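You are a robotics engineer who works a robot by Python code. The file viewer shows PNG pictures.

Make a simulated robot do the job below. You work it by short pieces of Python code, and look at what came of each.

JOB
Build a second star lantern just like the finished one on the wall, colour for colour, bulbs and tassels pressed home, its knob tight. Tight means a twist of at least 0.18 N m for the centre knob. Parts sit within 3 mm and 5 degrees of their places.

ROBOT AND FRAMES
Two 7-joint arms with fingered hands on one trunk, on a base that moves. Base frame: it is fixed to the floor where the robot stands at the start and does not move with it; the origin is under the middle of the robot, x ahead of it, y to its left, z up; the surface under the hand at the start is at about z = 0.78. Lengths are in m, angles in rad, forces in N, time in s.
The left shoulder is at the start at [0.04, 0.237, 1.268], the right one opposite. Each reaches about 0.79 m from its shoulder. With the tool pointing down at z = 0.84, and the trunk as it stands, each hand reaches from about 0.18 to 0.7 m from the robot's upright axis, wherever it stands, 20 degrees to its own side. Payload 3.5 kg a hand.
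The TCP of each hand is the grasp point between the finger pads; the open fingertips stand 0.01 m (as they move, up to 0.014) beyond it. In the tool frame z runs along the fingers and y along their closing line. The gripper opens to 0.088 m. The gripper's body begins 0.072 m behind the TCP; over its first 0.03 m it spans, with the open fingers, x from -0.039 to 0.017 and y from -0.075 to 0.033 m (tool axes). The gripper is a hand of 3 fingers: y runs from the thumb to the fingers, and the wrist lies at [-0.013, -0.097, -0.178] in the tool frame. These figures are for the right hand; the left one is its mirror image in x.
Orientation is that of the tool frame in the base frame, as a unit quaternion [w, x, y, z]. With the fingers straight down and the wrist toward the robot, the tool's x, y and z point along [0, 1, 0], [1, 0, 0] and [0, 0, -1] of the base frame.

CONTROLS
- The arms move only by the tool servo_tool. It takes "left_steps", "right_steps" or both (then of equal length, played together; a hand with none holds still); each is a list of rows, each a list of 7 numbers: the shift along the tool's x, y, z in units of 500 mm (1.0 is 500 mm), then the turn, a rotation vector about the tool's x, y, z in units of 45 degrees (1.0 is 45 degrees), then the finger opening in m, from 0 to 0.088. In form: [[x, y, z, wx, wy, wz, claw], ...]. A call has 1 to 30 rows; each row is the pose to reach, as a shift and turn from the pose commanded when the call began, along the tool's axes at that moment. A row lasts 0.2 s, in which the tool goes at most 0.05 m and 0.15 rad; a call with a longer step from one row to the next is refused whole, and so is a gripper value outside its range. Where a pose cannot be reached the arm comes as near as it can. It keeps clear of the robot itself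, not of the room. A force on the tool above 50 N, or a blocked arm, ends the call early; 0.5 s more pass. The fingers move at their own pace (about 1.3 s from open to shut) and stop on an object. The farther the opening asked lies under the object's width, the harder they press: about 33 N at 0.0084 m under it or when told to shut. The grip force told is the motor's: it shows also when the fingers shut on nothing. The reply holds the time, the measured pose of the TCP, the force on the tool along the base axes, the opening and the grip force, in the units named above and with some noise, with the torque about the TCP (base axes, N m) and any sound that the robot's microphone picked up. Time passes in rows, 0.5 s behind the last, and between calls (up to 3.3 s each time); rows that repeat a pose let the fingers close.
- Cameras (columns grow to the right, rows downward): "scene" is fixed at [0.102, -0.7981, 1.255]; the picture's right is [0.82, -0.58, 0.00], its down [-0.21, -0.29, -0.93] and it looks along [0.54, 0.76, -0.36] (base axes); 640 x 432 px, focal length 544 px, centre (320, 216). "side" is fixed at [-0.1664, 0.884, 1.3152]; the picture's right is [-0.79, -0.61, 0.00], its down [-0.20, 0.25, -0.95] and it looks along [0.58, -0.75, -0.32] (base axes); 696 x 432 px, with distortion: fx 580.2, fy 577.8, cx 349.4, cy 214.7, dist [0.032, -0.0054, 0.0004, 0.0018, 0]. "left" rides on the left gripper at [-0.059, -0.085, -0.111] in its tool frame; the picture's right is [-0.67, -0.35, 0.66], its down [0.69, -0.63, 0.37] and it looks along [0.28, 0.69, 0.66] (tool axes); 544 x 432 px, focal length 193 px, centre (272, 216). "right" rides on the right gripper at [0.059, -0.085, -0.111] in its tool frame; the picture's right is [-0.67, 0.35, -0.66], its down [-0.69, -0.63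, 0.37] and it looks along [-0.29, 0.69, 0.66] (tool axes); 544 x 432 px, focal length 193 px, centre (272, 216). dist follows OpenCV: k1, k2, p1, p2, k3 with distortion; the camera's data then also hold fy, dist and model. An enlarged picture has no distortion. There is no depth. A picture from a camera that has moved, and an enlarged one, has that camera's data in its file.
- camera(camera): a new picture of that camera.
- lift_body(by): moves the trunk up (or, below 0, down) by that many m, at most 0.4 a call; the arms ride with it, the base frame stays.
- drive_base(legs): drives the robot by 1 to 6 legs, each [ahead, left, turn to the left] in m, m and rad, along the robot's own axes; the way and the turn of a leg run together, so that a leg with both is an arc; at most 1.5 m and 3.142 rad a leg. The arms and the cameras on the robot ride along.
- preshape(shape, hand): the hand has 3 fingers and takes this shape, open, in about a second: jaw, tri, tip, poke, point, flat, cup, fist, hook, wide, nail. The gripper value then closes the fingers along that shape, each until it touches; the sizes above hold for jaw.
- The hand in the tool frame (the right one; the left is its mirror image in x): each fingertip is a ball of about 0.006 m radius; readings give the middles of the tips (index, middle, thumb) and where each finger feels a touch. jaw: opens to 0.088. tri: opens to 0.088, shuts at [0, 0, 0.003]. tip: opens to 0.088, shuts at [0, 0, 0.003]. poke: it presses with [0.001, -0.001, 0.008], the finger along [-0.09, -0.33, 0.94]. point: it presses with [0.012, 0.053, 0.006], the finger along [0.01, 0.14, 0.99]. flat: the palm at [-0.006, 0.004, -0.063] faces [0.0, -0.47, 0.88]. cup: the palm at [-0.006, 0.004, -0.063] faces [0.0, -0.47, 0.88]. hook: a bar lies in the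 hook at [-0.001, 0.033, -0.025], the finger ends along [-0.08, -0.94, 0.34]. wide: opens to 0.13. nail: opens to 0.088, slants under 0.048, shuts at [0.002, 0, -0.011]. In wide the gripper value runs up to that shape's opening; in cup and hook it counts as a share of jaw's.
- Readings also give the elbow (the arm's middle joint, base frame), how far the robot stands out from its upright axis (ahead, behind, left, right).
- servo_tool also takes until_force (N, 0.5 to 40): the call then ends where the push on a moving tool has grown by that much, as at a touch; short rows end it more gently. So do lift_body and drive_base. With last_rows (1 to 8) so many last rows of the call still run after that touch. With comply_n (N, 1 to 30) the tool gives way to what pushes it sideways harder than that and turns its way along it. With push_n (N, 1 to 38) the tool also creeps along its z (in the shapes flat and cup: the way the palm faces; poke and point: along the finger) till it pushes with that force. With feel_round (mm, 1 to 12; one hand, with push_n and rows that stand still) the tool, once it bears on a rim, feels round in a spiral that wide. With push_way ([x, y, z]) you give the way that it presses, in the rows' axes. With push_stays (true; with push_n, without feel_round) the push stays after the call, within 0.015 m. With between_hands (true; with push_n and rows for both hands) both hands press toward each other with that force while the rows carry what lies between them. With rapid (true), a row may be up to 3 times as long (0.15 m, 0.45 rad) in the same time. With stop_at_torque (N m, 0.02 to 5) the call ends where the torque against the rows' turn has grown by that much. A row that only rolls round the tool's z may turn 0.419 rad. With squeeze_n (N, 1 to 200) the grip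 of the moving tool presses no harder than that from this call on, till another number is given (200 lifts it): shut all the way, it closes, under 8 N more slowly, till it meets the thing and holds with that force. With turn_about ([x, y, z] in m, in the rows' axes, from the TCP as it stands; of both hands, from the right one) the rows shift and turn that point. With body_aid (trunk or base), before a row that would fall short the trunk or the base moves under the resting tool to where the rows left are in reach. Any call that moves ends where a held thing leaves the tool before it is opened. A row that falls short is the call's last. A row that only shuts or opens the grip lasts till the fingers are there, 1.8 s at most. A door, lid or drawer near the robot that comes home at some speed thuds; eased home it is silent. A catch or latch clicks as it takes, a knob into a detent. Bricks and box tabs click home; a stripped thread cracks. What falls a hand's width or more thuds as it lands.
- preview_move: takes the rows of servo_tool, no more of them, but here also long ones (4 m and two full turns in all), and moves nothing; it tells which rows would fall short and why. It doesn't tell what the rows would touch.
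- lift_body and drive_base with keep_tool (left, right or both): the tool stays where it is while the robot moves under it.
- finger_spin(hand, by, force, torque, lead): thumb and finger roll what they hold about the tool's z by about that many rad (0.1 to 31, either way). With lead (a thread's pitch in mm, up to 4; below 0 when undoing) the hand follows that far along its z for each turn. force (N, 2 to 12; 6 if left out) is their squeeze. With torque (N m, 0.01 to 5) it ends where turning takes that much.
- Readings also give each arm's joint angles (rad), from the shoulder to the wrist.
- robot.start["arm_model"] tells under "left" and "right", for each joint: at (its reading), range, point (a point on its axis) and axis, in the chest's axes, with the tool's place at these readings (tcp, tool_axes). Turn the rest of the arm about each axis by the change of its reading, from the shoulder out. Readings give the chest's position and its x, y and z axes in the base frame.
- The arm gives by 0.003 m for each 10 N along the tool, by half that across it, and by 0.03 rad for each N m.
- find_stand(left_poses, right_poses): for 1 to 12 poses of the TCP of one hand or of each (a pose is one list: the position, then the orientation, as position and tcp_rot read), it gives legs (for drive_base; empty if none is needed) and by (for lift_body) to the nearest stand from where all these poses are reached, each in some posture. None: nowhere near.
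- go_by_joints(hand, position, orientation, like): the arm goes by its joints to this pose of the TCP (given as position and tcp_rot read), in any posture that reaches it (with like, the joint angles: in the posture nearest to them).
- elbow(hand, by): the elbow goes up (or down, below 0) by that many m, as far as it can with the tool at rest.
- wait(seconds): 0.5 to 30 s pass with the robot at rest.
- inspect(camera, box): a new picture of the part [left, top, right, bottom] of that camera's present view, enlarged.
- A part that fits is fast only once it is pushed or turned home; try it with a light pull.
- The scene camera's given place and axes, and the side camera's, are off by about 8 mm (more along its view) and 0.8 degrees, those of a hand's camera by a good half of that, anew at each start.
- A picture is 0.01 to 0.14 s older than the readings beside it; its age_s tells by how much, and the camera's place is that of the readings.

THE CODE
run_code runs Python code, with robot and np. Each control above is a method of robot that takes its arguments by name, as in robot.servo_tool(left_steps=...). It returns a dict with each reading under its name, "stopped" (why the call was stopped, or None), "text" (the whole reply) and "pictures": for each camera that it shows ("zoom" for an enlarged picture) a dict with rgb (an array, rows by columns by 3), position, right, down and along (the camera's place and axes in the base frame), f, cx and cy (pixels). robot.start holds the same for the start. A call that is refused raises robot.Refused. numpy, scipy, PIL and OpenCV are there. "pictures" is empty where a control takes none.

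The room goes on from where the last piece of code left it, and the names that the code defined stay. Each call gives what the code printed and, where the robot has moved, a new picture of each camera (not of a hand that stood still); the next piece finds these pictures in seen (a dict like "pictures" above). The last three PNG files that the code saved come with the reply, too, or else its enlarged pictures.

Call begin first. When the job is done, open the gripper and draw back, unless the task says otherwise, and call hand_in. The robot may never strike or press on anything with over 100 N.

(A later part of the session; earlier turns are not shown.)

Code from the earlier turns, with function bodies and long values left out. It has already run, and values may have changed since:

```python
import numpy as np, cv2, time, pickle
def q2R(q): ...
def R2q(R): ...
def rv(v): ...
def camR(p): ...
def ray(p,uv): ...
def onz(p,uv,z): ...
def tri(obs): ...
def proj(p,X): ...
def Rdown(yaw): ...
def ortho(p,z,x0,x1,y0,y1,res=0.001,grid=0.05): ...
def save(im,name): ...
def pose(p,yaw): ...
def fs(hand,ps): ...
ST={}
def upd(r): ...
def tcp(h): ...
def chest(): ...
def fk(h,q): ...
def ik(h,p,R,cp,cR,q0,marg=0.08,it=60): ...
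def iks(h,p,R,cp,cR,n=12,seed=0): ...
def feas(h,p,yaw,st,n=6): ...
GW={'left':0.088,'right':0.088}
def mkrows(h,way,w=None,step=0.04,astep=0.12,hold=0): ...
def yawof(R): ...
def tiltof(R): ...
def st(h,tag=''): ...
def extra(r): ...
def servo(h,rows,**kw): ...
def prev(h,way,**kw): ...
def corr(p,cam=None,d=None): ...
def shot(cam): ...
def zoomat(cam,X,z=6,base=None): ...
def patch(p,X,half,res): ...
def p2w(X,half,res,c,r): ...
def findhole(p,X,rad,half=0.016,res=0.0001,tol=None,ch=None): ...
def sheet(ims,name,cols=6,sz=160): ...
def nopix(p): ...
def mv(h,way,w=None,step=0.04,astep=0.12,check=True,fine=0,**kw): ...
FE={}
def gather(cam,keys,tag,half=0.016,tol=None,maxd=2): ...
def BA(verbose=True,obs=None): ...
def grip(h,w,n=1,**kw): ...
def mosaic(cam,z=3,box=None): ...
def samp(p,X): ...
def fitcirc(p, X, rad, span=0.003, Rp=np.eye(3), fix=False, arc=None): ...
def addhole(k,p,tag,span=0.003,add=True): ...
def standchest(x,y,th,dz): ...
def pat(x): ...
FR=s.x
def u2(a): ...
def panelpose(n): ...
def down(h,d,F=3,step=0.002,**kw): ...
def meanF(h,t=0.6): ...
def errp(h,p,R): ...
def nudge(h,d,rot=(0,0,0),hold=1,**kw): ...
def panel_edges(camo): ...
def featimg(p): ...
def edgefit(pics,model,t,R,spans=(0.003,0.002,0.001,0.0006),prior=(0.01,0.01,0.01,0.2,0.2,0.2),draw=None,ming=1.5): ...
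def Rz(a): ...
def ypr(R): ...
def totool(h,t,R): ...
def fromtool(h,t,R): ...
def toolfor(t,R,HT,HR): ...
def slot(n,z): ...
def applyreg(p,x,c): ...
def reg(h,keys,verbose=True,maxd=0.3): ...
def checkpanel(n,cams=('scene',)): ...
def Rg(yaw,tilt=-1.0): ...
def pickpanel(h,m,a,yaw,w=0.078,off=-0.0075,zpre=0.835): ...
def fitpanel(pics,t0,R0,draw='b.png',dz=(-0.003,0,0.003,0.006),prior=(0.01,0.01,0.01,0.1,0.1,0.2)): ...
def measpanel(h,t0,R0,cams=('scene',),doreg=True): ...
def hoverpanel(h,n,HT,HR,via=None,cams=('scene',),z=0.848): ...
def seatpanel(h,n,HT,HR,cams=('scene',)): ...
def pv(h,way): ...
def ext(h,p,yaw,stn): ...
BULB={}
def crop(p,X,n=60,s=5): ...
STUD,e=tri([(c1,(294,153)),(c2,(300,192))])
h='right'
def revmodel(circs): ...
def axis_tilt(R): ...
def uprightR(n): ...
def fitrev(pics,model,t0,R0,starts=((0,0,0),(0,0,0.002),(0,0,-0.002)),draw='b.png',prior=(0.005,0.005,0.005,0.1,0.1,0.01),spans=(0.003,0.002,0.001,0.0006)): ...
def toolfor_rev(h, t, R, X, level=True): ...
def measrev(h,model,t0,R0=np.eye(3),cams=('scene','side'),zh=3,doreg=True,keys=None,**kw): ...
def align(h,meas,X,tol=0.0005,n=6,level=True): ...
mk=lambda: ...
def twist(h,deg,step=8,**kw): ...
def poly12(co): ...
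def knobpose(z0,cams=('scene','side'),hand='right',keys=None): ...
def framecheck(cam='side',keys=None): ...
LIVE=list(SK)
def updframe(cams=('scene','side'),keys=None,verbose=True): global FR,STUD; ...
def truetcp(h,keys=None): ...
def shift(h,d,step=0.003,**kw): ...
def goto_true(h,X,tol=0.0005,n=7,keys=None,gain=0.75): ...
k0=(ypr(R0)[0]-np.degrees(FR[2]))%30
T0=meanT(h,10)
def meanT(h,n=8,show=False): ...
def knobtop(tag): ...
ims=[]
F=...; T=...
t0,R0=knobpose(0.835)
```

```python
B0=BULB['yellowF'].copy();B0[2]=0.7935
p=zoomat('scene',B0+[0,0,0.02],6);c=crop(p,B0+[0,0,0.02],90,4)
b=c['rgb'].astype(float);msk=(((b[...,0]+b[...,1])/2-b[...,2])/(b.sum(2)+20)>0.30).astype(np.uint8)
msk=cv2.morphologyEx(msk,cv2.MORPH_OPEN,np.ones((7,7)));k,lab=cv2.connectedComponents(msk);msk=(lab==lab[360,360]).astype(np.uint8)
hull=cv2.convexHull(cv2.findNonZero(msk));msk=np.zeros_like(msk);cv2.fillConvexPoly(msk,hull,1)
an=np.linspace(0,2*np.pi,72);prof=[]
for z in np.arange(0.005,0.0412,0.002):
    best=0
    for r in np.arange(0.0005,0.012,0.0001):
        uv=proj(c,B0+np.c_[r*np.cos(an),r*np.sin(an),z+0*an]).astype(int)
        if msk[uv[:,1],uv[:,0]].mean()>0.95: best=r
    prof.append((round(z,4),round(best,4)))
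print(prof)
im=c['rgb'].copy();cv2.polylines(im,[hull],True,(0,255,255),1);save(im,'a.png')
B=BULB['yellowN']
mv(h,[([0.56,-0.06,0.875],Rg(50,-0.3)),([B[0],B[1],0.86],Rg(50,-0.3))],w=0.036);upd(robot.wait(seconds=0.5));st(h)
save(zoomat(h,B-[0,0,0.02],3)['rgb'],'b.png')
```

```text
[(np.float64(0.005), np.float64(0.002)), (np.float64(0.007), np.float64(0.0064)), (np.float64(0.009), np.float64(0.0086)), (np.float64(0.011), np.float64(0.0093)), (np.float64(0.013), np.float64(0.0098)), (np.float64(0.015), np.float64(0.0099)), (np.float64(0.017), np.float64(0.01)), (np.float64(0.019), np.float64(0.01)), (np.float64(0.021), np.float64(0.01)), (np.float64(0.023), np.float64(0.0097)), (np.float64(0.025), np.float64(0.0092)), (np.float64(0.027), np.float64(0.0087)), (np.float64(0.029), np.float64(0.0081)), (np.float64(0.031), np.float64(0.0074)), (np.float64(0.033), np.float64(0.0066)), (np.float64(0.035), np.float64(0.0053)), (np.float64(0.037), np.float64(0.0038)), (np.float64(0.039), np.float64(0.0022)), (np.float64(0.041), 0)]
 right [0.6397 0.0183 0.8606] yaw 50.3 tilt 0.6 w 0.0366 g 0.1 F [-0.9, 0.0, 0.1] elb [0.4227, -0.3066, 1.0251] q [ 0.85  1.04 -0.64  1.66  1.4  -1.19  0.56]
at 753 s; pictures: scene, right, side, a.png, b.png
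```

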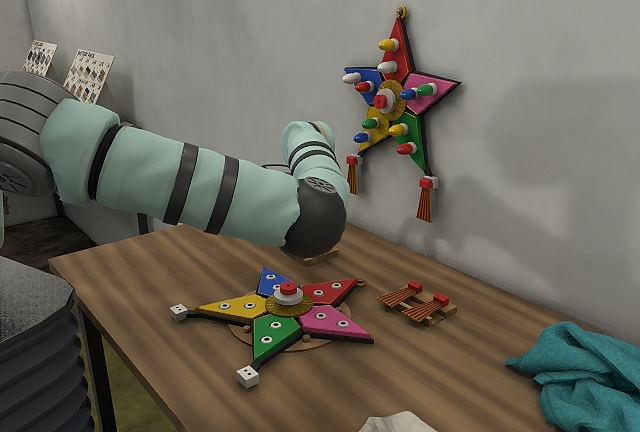

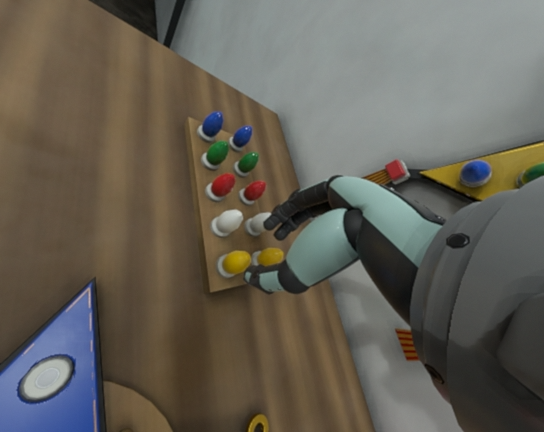

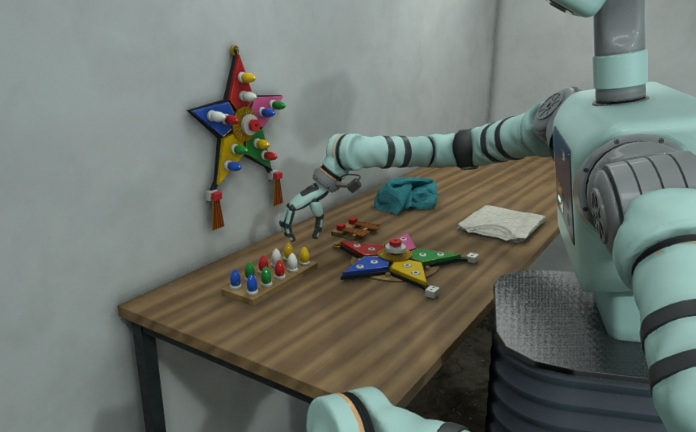

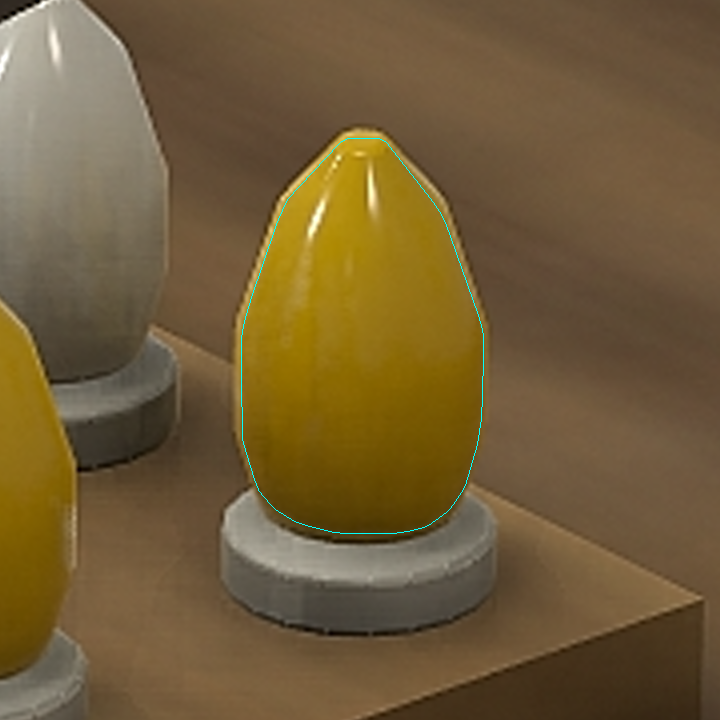

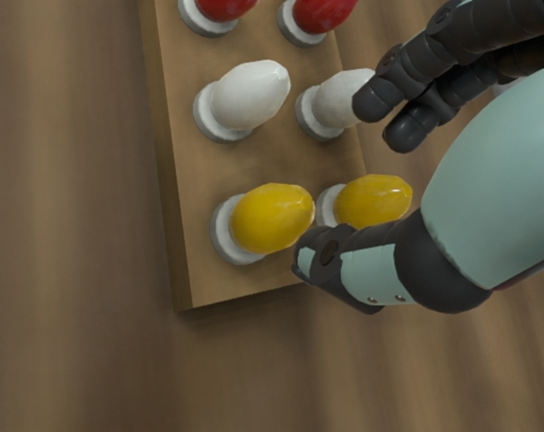

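```python
PZ=np.array([0.005,0.008,0.013,0.021,0.033,0.040]);PR=np.array([0.0072,0.009,0.0103,0.0105,0.0071,0.002])
PIN=None
def mbulb(co):
    P=[];T=[];K=[];az=np.arctan2(co[1],co[0]);el=np.arctan2(co[2]-0.02,np.hypot(co[0],co[1]));v=co-[0,0,0.02];v=v/np.linalg.norm(v)
    for z in np.arange(0.0085,0.0395,0.0012):
        r=np.interp(z,PZ,PR);s=(np.interp(z+0.0005,PZ,PR)-np.interp(z-0.0005,PZ,PR))/0.001;cc=s*np.tan(el)+r/np.hypot(co[0],co[1])
        if abs(cc)>0.95: continue
        for sg in(1,-1):
            ph=az+sg*np.arccos(cc);n=np.array([np.cos(ph),np.sin(ph),-s]);t=np.cross(n,v)
            P.append([r*np.cos(ph),r*np.sin(ph),z]);T.append(t/np.linalg.norm(t));K.append(0)
    for r,z,a0,a1,n in((0.0113,0.0003,-80,80,22),(0.0112,0.0047,75,115,4),(0.0112,0.0047,-115,-75,4),(0.002,0.040,110,250,5)):
        for t in az+np.radians(np.linspace(a0,a1,n)): P.append([r*np.cos(t),r*np.sin(t),z]);T.append([-np.sin(t),np.cos(t),0]);K.append(0)
    return np.array(P),np.array(T),np.array(K)
def showfit(pics,model,t,R,name='b.png',X=None,half=0.04):
    ims=[]
    for p in pics:
        X0=t+[0,0,0.012] if X is None else X;n=int(half*p['f']/((X0-p['position'])@p['along']));s=max(1,int(round(220/n)));c=crop(p,X0,n,s);im=c['rgb'].copy();P,T,K=model(R.T@(p['position']-t))
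        for u,v in proj(c,P@R.T+t): cv2.circle(im,(int((u-.5)*16),int((v-.5)*16)),14,(0,255,255),-1,cv2.LINE_AA,4)
        ims.append(cv2.resize(im,(440,440),interpolation=cv2.INTER_AREA))
    save(np.hstack(ims),name)
def bulbbase(k): return np.r_[BULB[k][:2],0.7935]
def pickbulb(k,yaw=50,zg=0.0195):
    B=bulbbase(k);Rt=Rg(yaw,-0.3)
    mv(h,([B[0],B[1],0.86],Rt),w=0.036);mv(h,([B[0],B[1],0.842],Rt),step=0.008);upd(robot.wait(seconds=0.5))
    p=zoomat(h,B+[0,0,0.02],5);t,R,n1,n2=edgefit([p],mbulb,B,np.eye(3),spans=(0.003,0.002,0.001),prior=(0.003,0.003,0.0002,0.005,0.005,0.01))
    e=t-B;print('seen off',np.round(e*1000,1),n1,n2)
    if np.linalg.norm(e)>0.003 or n1<30: e*=0
    shift(h,np.r_[(B+e*0.7-tcp(h)[0])[:2],0])
    shift(h,[0,0,B[2]+zg-tcp(h)[0][2]],step=0.004,until_force=3)
    if ST['stopped']: st(h);return False
    servo(h,[[0,0,0,0,0,0,0.004]]*4,squeeze_n=14);st(h,'shut');print(ST.get(h+'_touch'))
    shift(h,[0,0,0.02],step=0.002,until_force=8);st(h,'up')
    return not ST['stopped']
print(pickbulb('yellowN'))
shift(h,[0,0,0.02],step=0.01);upd(robot.wait(seconds=0.5))
t0=tcp(h)[0]-[0,0,0.0195];pics=[zoomat(h,t0+[0,0,0.012],4),zoomat('side',t0,6)]
t0,R0,n1,n2=fitrev(pics,mbulb,t0,np.eye(3),draw=None);print(t0,axis_tilt(R0),n1,n2,np.round((t0-tcp(h)[0])*1000,1));showfit(pics,mbulb,t0,R0)
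```

```text
seen off [-0.2 -1.1  0.2] 48.0 87
shut right [0.6396 0.0177 0.8122] yaw 50.1 tilt 0.3 w 0.0153 g 10.1 F [-0.6, 0.5, 0.1] elb [0.416, -0.3001, 1.0011] q [ 0.79  0.98 -0.66  1.59  1.31 -1.09  0.5 ] 
[[0.0059, 0.008, 0.003], [-0.0063, 0.0093, 0.0029], [0.0, -0.0107, 0.0009]]
up right [0.6405 0.0177 0.8324] yaw 50.1 tilt 0.3 w 0.0145 g 11.1 F [-0.1, 0.2, 0.5] elb [0.4215, -0.3032, 1.012] q [ 0.82  1.   -0.65  1.62  1.35 -1.14  0.53] 
True
[0.638  0.0172 0.8328] [ 4.14 -1.15] 61.0 165 [ -1.5  -0.1 -19.8]
at 763 s; pictures: scene, right, side, b.png
```

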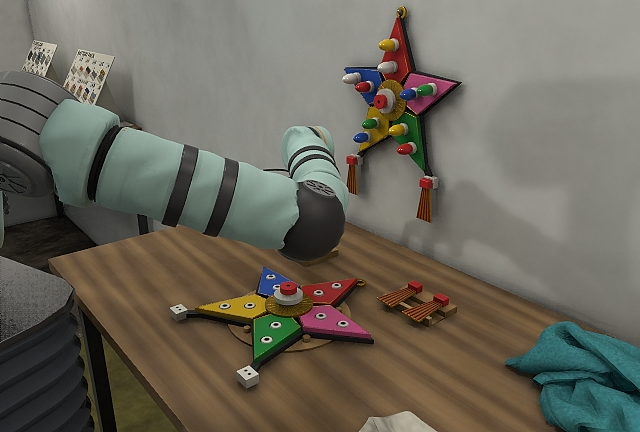

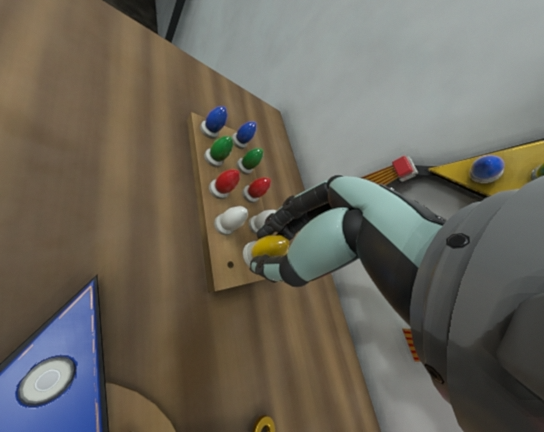

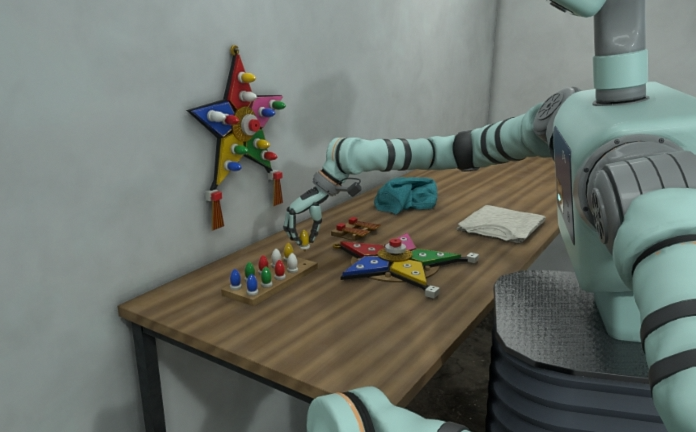

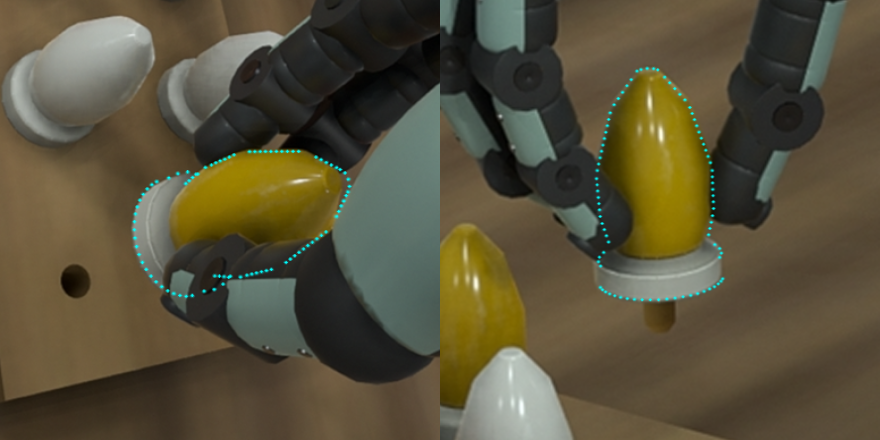

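```python
def mbulbp(co):
    P,T,K=mbulb(co);az=np.arctan2(co[1],co[0]);el=np.arctan2(co[2],np.hypot(co[0],co[1]));z0=-0.011*np.tan(el)-0.0004;p=[];t=[]
    for z in np.arange(z0,-0.0082,-0.0005):
        for sg in(1,-1): p.append([0.0028*np.cos(az+sg*np.pi/2),0.0028*np.sin(az+sg*np.pi/2),z]);t.append([0,0,1])
    if not p: return P,T,K
    return np.vstack([P,p]),np.vstack([T,t]),np.r_[K,np.zeros(len(p),int)]
def occluded(cam,X):
    # is the line from the fixed camera to X cut by the right arm?
    o=shotpos[cam];cp,cR=chest();x,R,pts,axs=fk('right',ST['right_joint angles']);pts=pts@cR.T+cp
    segs=[(pts[1],pts[3],0.062),(pts[3],pts[5],0.058),(pts[5],cR@(x+R@np.array([-0.01,-0.04,-0.10]))+cp,0.04)]
    L=o+np.linspace(0,1,80)[:,None]*(np.array(X)-o);m=1
    for a,b,r in segs:
        Q=a+np.linspace(0,1,20)[:,None]*(b-a);m=min(m,np.linalg.norm(L[:,None]-Q[None],axis=2).min()-r)
    return m<0.002
shotpos={c:shot(c)['position'] for c in('scene','side')}
BT={'t':np.array([0,0,0.0197]),'R':np.eye(3)}
def measbulb(keys=None,verbose=True):
    p,Rt=tcp(h);t0=p+Rt@BT['t'];R0=uprightR(Rt@BT.get('n',np.array([0,0,-1.])))
    f=reg(h,keys or LIVE,verbose=False);cams=[c for c in('scene','side') if not occluded(c,t0+[0,0,0.01])]
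    t0=t0+getattr(f,'x',np.zeros(6))[:3]
    pics=[f(zoomat(h,t0+[0,0,0.012],4))]+[zoomat(c,t0,6) for c in cams]
    t,R,n1,n2=fitrev(pics,mbulbp,t0,R0,draw=None,starts=((0,0,0),(0,0,0.0015),(0,0,-0.0015),(0.001,0,0),(-0.001,0,0)),spans=(0.0025,0.0015,0.001,0.0006),prior=(0.003,0.003,0.003,0.08,0.08,0.01))
    showfit(pics,mbulbp,t,R)
    BT['t']=Rt.T@(t-p-getattr(f,'x',np.zeros(6))[:3]);BT['n']=Rt.T@R[:,2]
    tip=t-0.009*R[:,2]
    if verbose: print('bulb base',t,'tilt',axis_tilt(R),n1,n2,cams,'in hand',np.round(BT['t']*1000,1))
    return tip,R
BT['n']=tcp(h)[1].T@R0[:,2];BT['t']=tcp(h)[1].T@(t0-tcp(h)[0])
def hoverbulb(sock,yaw):
    S_=FE[sock][0];p,R=tcp(h)
    mv(h,([p[0],p[1],0.885],R),step=0.02)
    Rt=Rz(yaw-yawof(R))@R;C=uprightR(Rt@BT['n']).T;Rt=C@Rt
    mv(h,([S_[0],S_[1],0.885],Rt),step=0.035)
    W=S_+[0,0,0.018]-Rt@BT['t'];mv(h,(W,Rt),step=0.012);upd(robot.wait(seconds=0.5));st(h)
hoverbulb('redo',50);tip,R0=measbulb();print(np.round((tip-FE['redo'][0])*1000,2))
```

```text
right [ 0.6039 -0.1263  0.8396] yaw 50.1 tilt 4.2 w 0.0135 g 13.9 F [0.3, 1.0, 0.0] elb [0.3512, -0.4202, 1.068] q [ 0.36  1.39 -0.42  1.89  1.42 -0.87  0.35] 
bulb base [ 0.606  -0.1283  0.8199] tilt [-3.68  3.36] 85.0 177 ['side'] in hand [-1.4 -2.3 19.2]
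[ 1.18 -1.75  9.71]
at 767 s; pictures: scene, right, side, b.png
```

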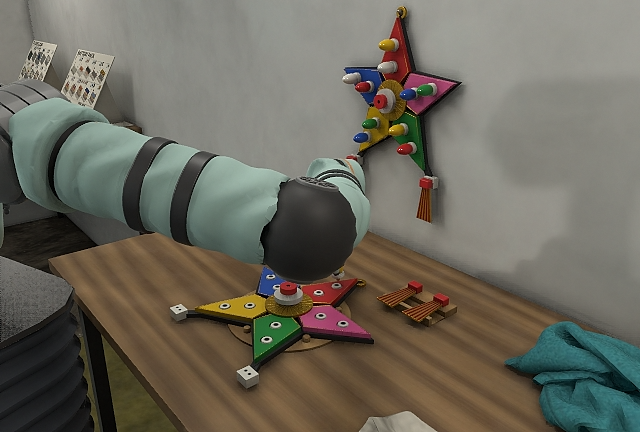

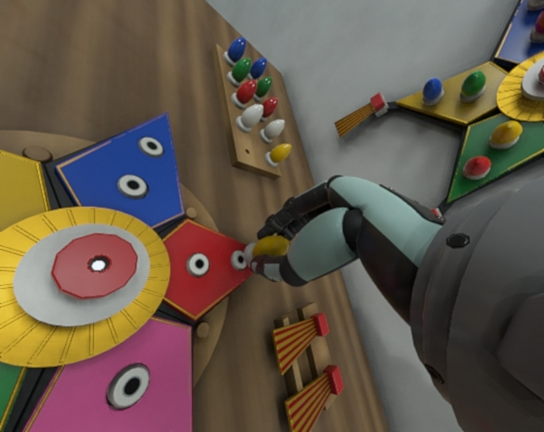

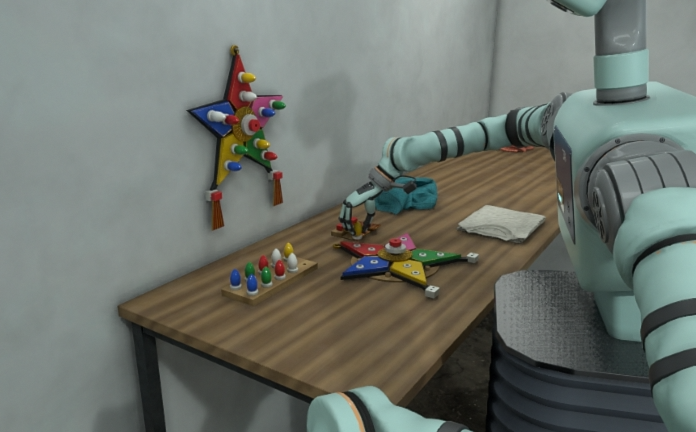

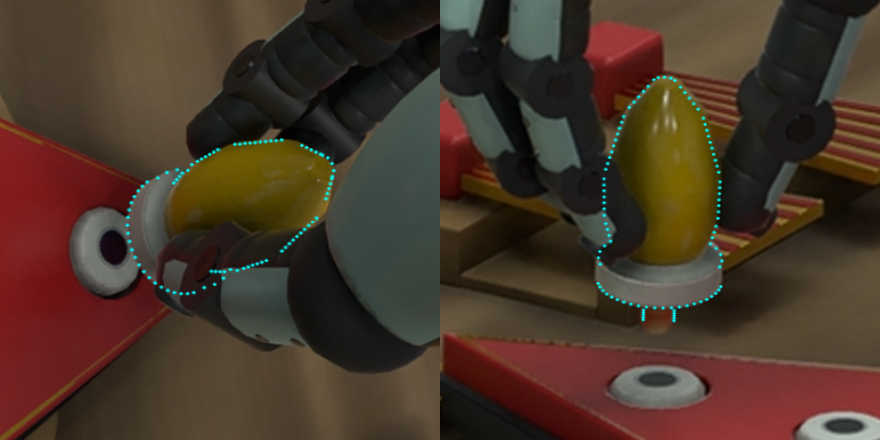

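```python
def clearview(X):
    for i in range(3):
        if not(occluded('scene',X) or occluded('scene',X+[0,0,0.045])): return True
        z=ST['right_elbow'][2];r=upd(robot.elbow(hand=h,by=0.05));extra(r)
        if ST['right_elbow'][2]-z<0.015: break
    return not occluded('scene',X)
print(clearview(FE['redo'][0]+[0,0,0.005]));upd(robot.wait(seconds=0.5));st(h)
for i in range(2):
    tip,R0=measbulb();print(np.round((tip-FE['redo'][0])*1000,2),ST[h+'_fingertips'],ST.get(h+'_touch'));upd(robot.wait(seconds=3))
```

```text
True
 right [ 0.6038 -0.1263  0.8397] yaw 50.1 tilt 4.2 w 0.0135 g 13.8 F [-0.5, -0.1, 0.0] elb [0.3613, -0.4149, 1.1084] q [ 0.55  1.52 -0.71  1.9   1.4  -0.68  0.39] 
bulb base [ 0.6062 -0.1283  0.8199] tilt [-3.76  3.38] 113.0 264 ['scene', 'side'] in hand [-1.7 -2.3 19.4]
[ 1.42 -1.77  9.69] [[0.0072, 0.0105, 0.0033], [-0.0075, 0.0119, 0.0023], [-0.0008, -0.0151, 0.0021]] [[0.0051, 0.0066, 0.0031], [-0.0056, 0.0076, 0.003], [-0.001, -0.0105, 0.0018]]
bulb base [ 0.6061 -0.1285  0.8199] tilt [-3.95  3.56] 115.0 264 ['scene', 'side'] in hand [-1.7 -2.4 19.3]
[ 1.34 -2.    9.73] [[0.0072, 0.0105, 0.0033], [-0.0075, 0.0119, 0.0023], [-0.0008, -0.0151, 0.0021]] [[0.0047, 0.0065, 0.0036], [-0.006, 0.0089, 0.0034], [-0.001, -0.0113, 0.0018]]
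at 775 s; pictures: scene, side, b.png
```

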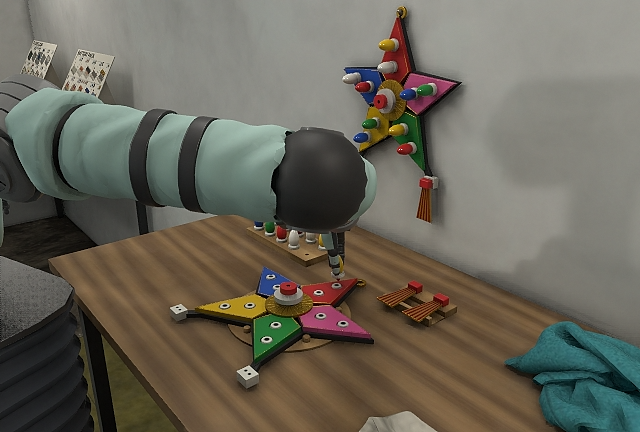

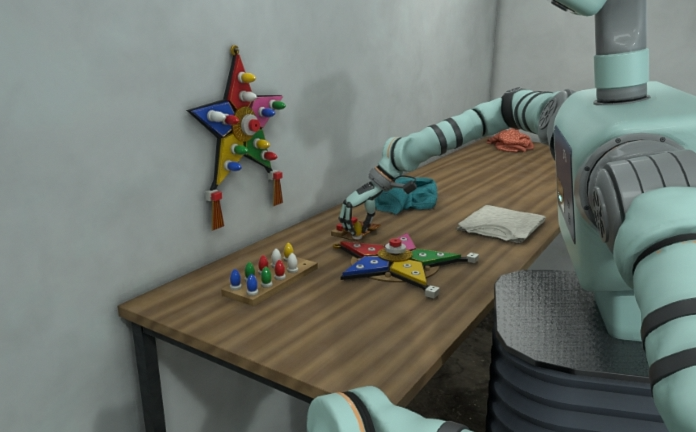

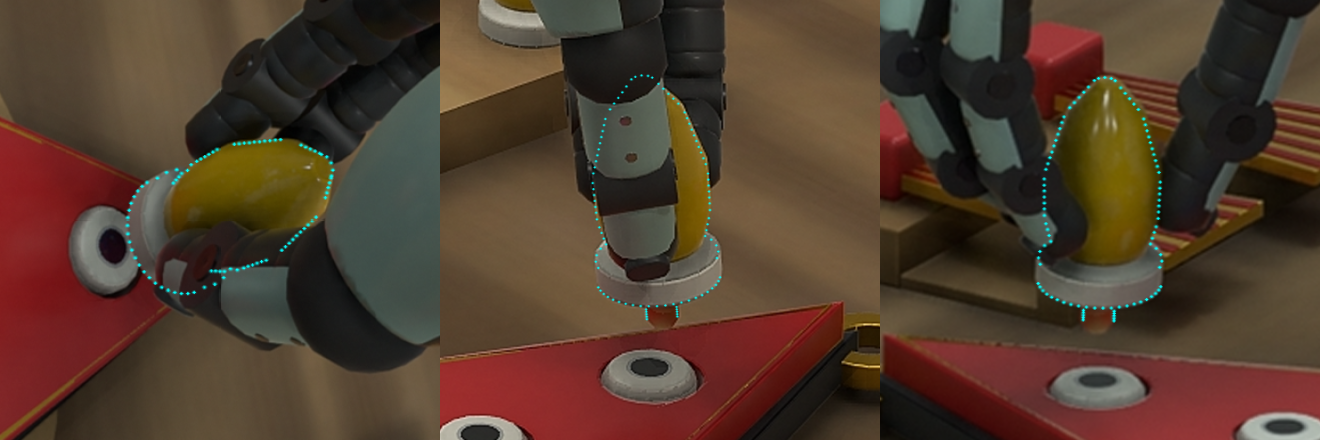

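```python
def alignpin(meas,X,tol=0.0006,n=8,ttol=1.5):
    for i in range(n+1):
        tip,R=meas();e=tip-X;tl=np.abs(axis_tilt(R)).max();print('   e',np.round(e*1000,2),'tilt',axis_tilt(R))
        if (np.linalg.norm(e[:2])<tol and abs(e[2])<0.0015 and tl<ttol+0.5) or i==n: return np.linalg.norm(e[:2])<tol*1.6
        if tl>ttol:
            W=toolfor_rev(h,tip,R,X,True);servo(h,mkrows(h,[W],step=0.003,astep=0.03,hold=1))
        else:
            gz=1 if abs(e[2])>0.002 else 0.5;gx=0.9 if np.linalg.norm(e[:2])>0.0025 else 0.6
            shift(h,-e*np.array([gx,gx,gz]))
        upd(robot.wait(seconds=0.5))
S_=FE['redo'][0]
ok=alignpin(lambda:measbulb(verbose=False),S_+[0,0,0.0035]);print(ok)
if ok:
    shift(h,[0,0,-0.015],step=0.0008,until_force=3);print(meanF(h));st(h);tip,R0=measbulb();print(np.round((tip-S_)*1000,2))
```

```text
e [ 1.41 -2.04  6.29] tilt [-3.65  3.48]
   e [-0.42  0.43 -0.01] tilt [-0.08 -1.27]
   e [ 0.23  0.9  -0.27] tilt [-1.16 -1.15]
   e [0.53 0.47 0.  ] tilt [-0.71 -0.96]
   e [-1.28 -0.05  0.1 ] tilt [ 1.43 -1.21]
   e [-0.09 -0.16  0.02] tilt [ 1.62 -1.41]
True
   > stopped in row 11 (right hand): the force on the tool changed by as much as was asked; the commanded pose now lies on the row's line, as far along as the tool got
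[-0.44  0.13 -0.43]
 right [ 0.6058 -0.1272  0.8259] yaw 50.1 tilt 3.0 w 0.0132 g 13.7 F [-0.9, 0.5, 0.1] elb [0.3635, -0.4149, 1.1021] q [ 0.53  1.5  -0.72  1.82  1.57 -0.62  0.21] 
bulb base [ 0.6055 -0.1274  0.8074] tilt [-0.18 -2.56] 97.0 260 ['scene', 'side'] in hand [-0.2 -1.6 19.4]
[ 0.15  0.04 -2.84]
at 784 s; pictures: scene, right, side, b.png
```

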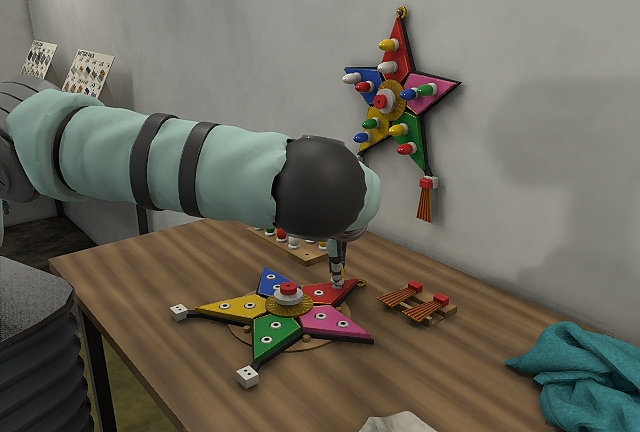

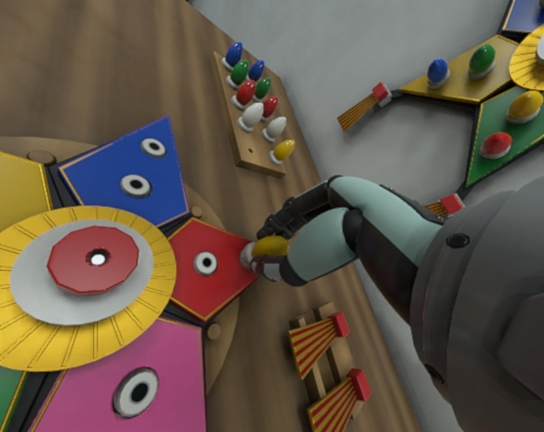

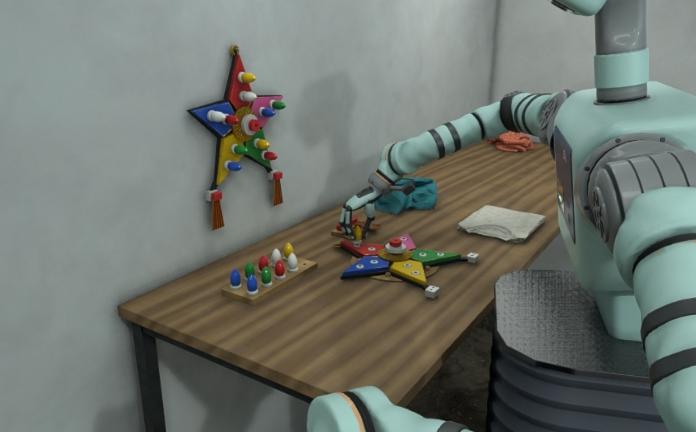

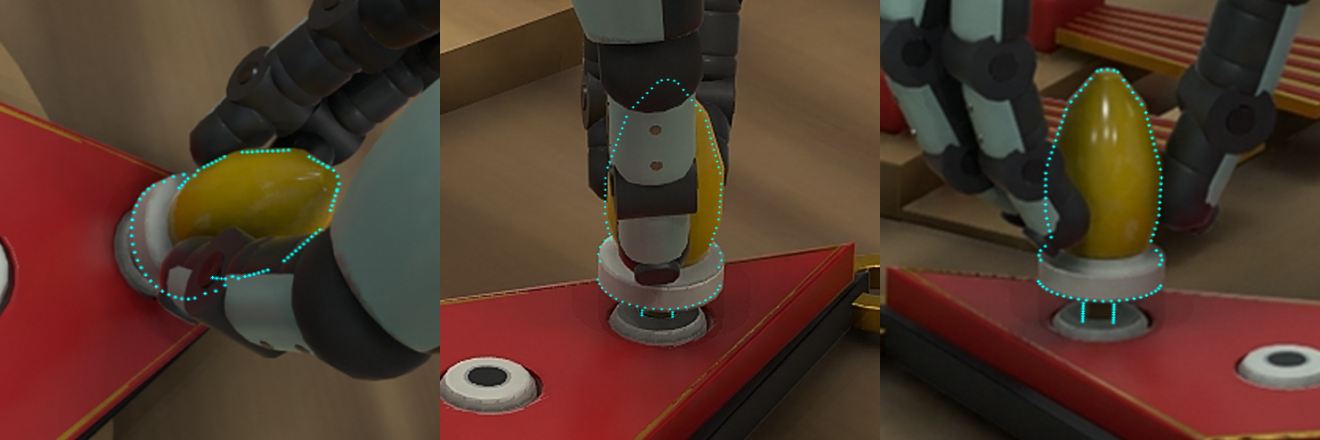

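```python
p=zoomat('side',np.r_[STUD[:2],0.7835],3);print('plate',fitcirc(p,np.r_[STUD[:2],0.7835],0.104,0.012,arc=(95,135)))
for F in (8,14):
    r=servo(h,[[0,0,0,0,0,0,GW[h]]]*10,push_n=F,squeeze_n=25);st(h,'push %d'%F);print(ST.get(h+'_mean force'),ST.get(h+'_touch'))
    tip,R0=measbulb()
```

```text
plate (array([ 0.5075, -0.1474,  0.7835]), np.float64(0.11268341452635247), 0.8833333333333333)
push 8 right [ 0.6048 -0.1266  0.8212] yaw 50.2 tilt 3.1 w 0.0119 g 25.0 F [-0.6, 0.7, 5.4] elb [0.3662, -0.4113, 1.0964] q [ 0.53  1.48 -0.72  1.81  1.56 -0.61  0.21] 
[-3.08, -0.43, 5.31] [[0.0049, 0.0042, 0.0056], [-0.0071, 0.0112, 0.0024], [0.0027, -0.0074, 0.0014]]
bulb base [ 0.6041 -0.1267  0.804 ] tilt [-5.16 -1.16] 87.0 235 ['scene', 'side'] in hand [-1.7 -0.9 17.8]
   > heard: snap
push 14 right [ 0.6024 -0.123   0.8153] yaw 49.9 tilt 2.8 w 0.0109 g 25.0 F [-9.2, 6.0, 12.4] elb [0.3652, -0.4087, 1.09] q [ 0.53  1.46 -0.73  1.8   1.54 -0.61  0.21] 
[-5.03, 2.14, 10.16] [[0.0028, 0.0023, 0.0072], [-0.0075, 0.0098, 0.0034], [-0.0008, -0.009, 0.0036]]
bulb base [ 0.6046 -0.1218  0.7984] tilt [-7.44  2.02] 79.0 235 ['scene', 'side'] in hand [-4.   1.  16.4]
at 789 s; pictures: scene, right, side, b.png
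```

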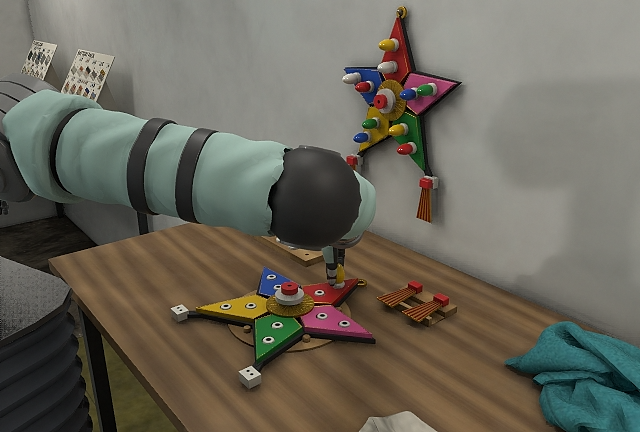

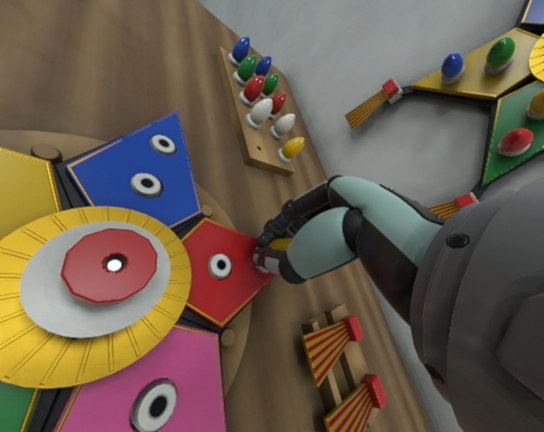

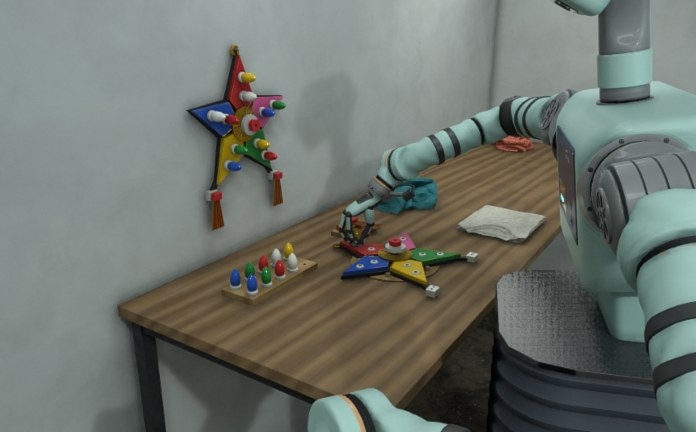

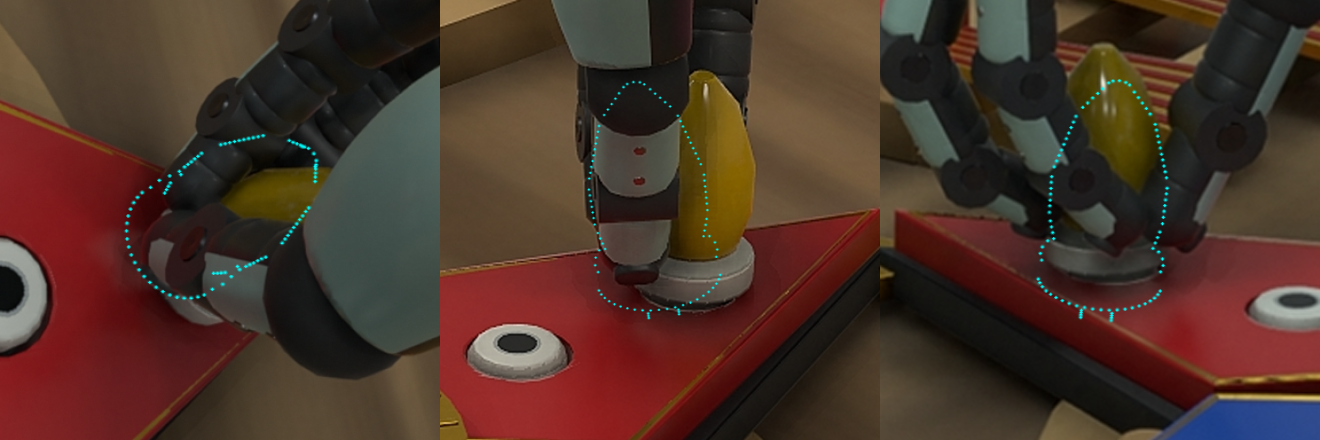

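```python
grip(h,0.038,2);st(h);shift(h,[0,0,0.055],step=0.012);upd(robot.wait(seconds=0.5));st(h)
LIVE.remove('redo');updframe()
def checkbulb(sock,hand=True):
    X=FE[sock][0];cams=[c for c in('scene','side') if not occluded(c,X+[0,0,0.01])]
    pics=([reg(h,LIVE,verbose=False)(zoomat(h,X+[0,0,0.015],5))] if hand else [])+[zoomat(c,X+[0,0,0.015],6) for c in cams]
    t,R,n1,n2=fitrev(pics,mbulb,X,np.eye(3),draw=None,starts=((0,0,0),(0,0,0.002),(0,0,0.004)),spans=(0.002,0.0012,0.0006),prior=(0.001,0.001,0.005,0.05,0.05,0.01))
    showfit(pics,mbulb,t,R);print(sock,'bulb off',np.round((t-X)*1000,2),'tilt',axis_tilt(R),n1,n2,cams);return t-X
checkbulb('redo')
p=zoomat('scene',np.r_[STUD[:2],0.7835],3);save(ortho(p,0.7835,0.38,0.63,-0.26,-0.01,0.0004,0.01),'a.png')
```

```text
right [ 0.6018 -0.1215  0.8158] yaw 50.1 tilt 3.0 w 0.0382 g 0.1 F [-0.1, 0.2, 0.2] elb [0.3609, -0.4093, 1.0938] q [ 0.53  1.47 -0.73  1.82  1.53 -0.62  0.24] 
 right [ 0.6048 -0.1258  0.8639] yaw 50.1 tilt 3.0 w 0.0381 g 0.0 F [-0.2, 1.1, 0.4] elb [0.3611, -0.4145, 1.127] q [ 0.57  1.57 -0.69  1.87  1.67 -0.67  0.22] 
frame [ 0.5039 -0.1357] 3.46 moved [ 0.3  -0.86] -0.89 n 17 max res 0.24
redo bulb off [-0.36 -0.45  0.73] tilt [ 3.25 -2.2 ] 118.0 254 ['scene', 'side']
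at 794 s; pictures: scene, right, side, b.png, a.png
```

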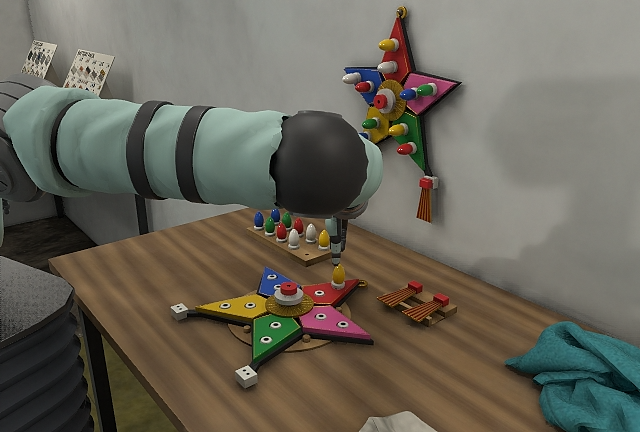

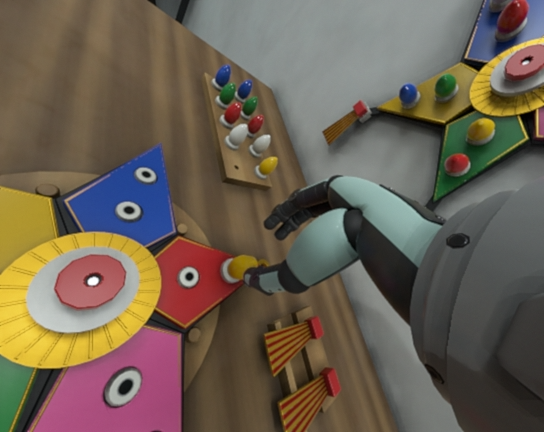

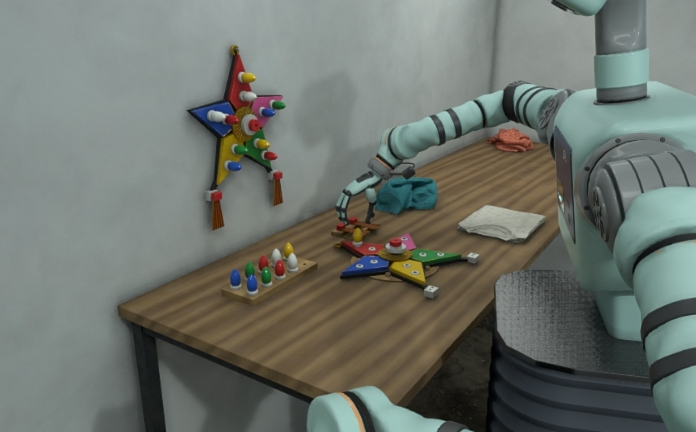

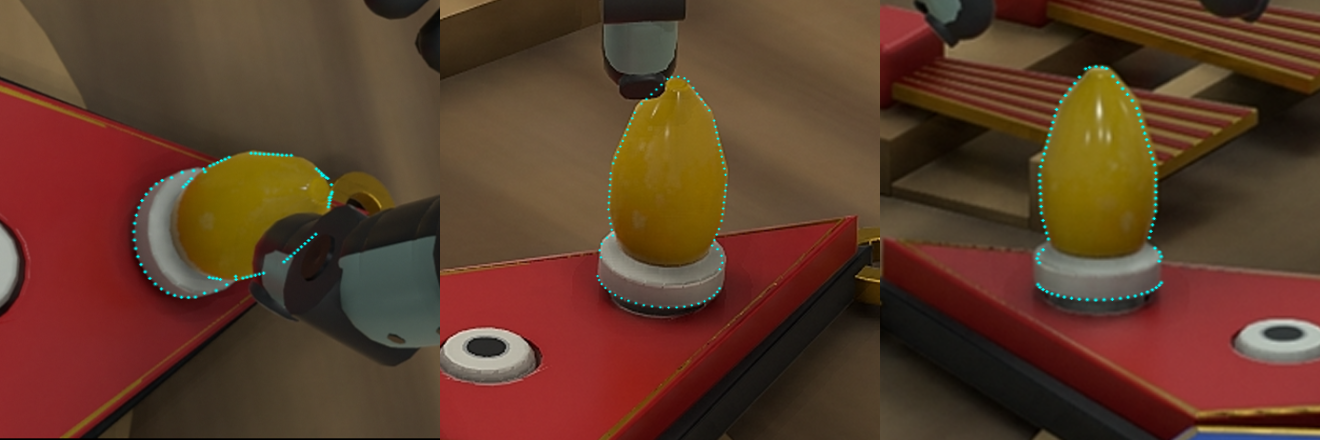

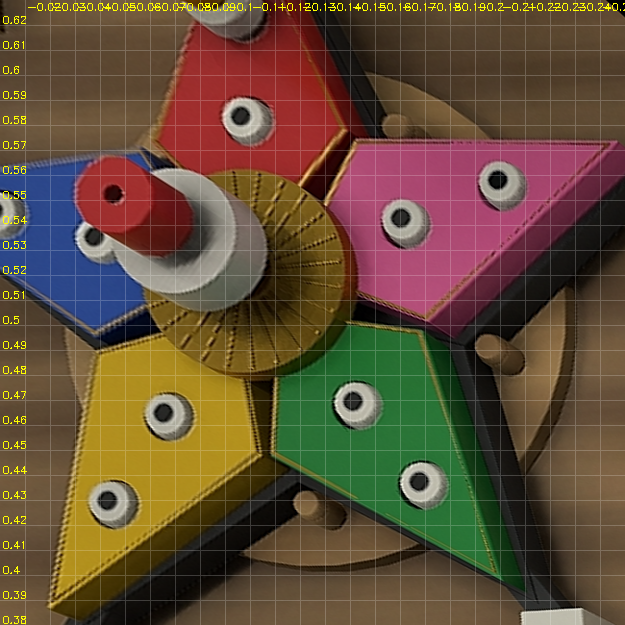

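```python
def presstip(sock,F=12,yaw=None):
    X=FE[sock][0];Rt=Rg(yawof(tcp(h)[1]) if yaw is None else yaw,0)
    off=Rt@np.array([0,0.0015,0])
    mv(h,(np.r_[X[:2],0.858]-off,Rt),w=0.003,step=0.01,squeeze_n=33);grip(h,0.003,2)
    goto_true(h,np.r_[X[:2],0.853]-off,tol=0.0006,gain=0.55);print(ST[h+'_fingertips'])
    shift(h,[0,0,-0.014],step=0.001,until_force=3);st(h,'touch');print(ST.get(h+'_touch'))
    servo(h,[[0,0,0,0,0,0,GW[h]]]*10,push_n=F);st(h,'press');print(ST.get(h+'_touch'),ST.get(h+'_mean force'),np.round((truetcp(h)+off-X)*1000,1))
    save(np.hstack([zoomat(c,X+[0,0,0.035],6)['rgb'][:432] for c in('scene','side')]),'a.png')
    shift(h,[0,0,0.03],step=0.005);upd(robot.wait(seconds=0.5))
presstip('redo');updframe();checkbulb('redo')
```

```text
true err [-0.55 -0.11 -0.54] 5
[[0.007, 0.0067, 0.0035], [-0.0071, 0.0074, 0.0037], [-0.0001, -0.0086, 0.003]]
   > stopped in row 10 (right hand): the force on the tool changed by as much as was asked; the commanded pose now lies on the row's line, as far along as the tool got
touch right [ 0.6059 -0.1315  0.8462] yaw 50.0 tilt 0.4 w 0.0025 g 0.1 F [-0.2, -0.7, 1.2] elb [0.3657, -0.4134, 1.1153] q [ 0.58  1.54 -0.72  1.85  1.6  -0.72  0.28] STOP stopped in row 10 (right hand): the force on the tool changed by as much as was asked; the commanded pose now lies on the row's line, as far along as the tool got
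[None, [-0.0036, 0.0056, 0.0098], [-0.0001, -0.004, 0.006]]
press right [ 0.6042 -0.1285  0.8426] yaw 50.1 tilt 0.4 w 0.0061 g 4.9 F [-1.5, 2.0, 9.8] elb [0.364, -0.4131, 1.1131] q [ 0.58  1.52 -0.72  1.85  1.57 -0.71  0.28] 
[None, [-0.0035, 0.0085, 0.0091], [-0.001, -0.0043, 0.0036]] [-0.3, 0.73, 8.95] [-0.5  1.8 42. ]
   > stopped in row 5 (right hand): the held thing left the tool; the commanded pose is now the measured one
frame [ 0.5039 -0.1357] 3.48 moved [-0.04 -0.01] 0.02 n 17 max res 0.23
redo bulb off [-0.3  -0.23 -0.22] tilt [-0.01 -0.44] 111.0 252 ['scene', 'side']
at 809 s; pictures: scene, right, side, a.png, b.png
```

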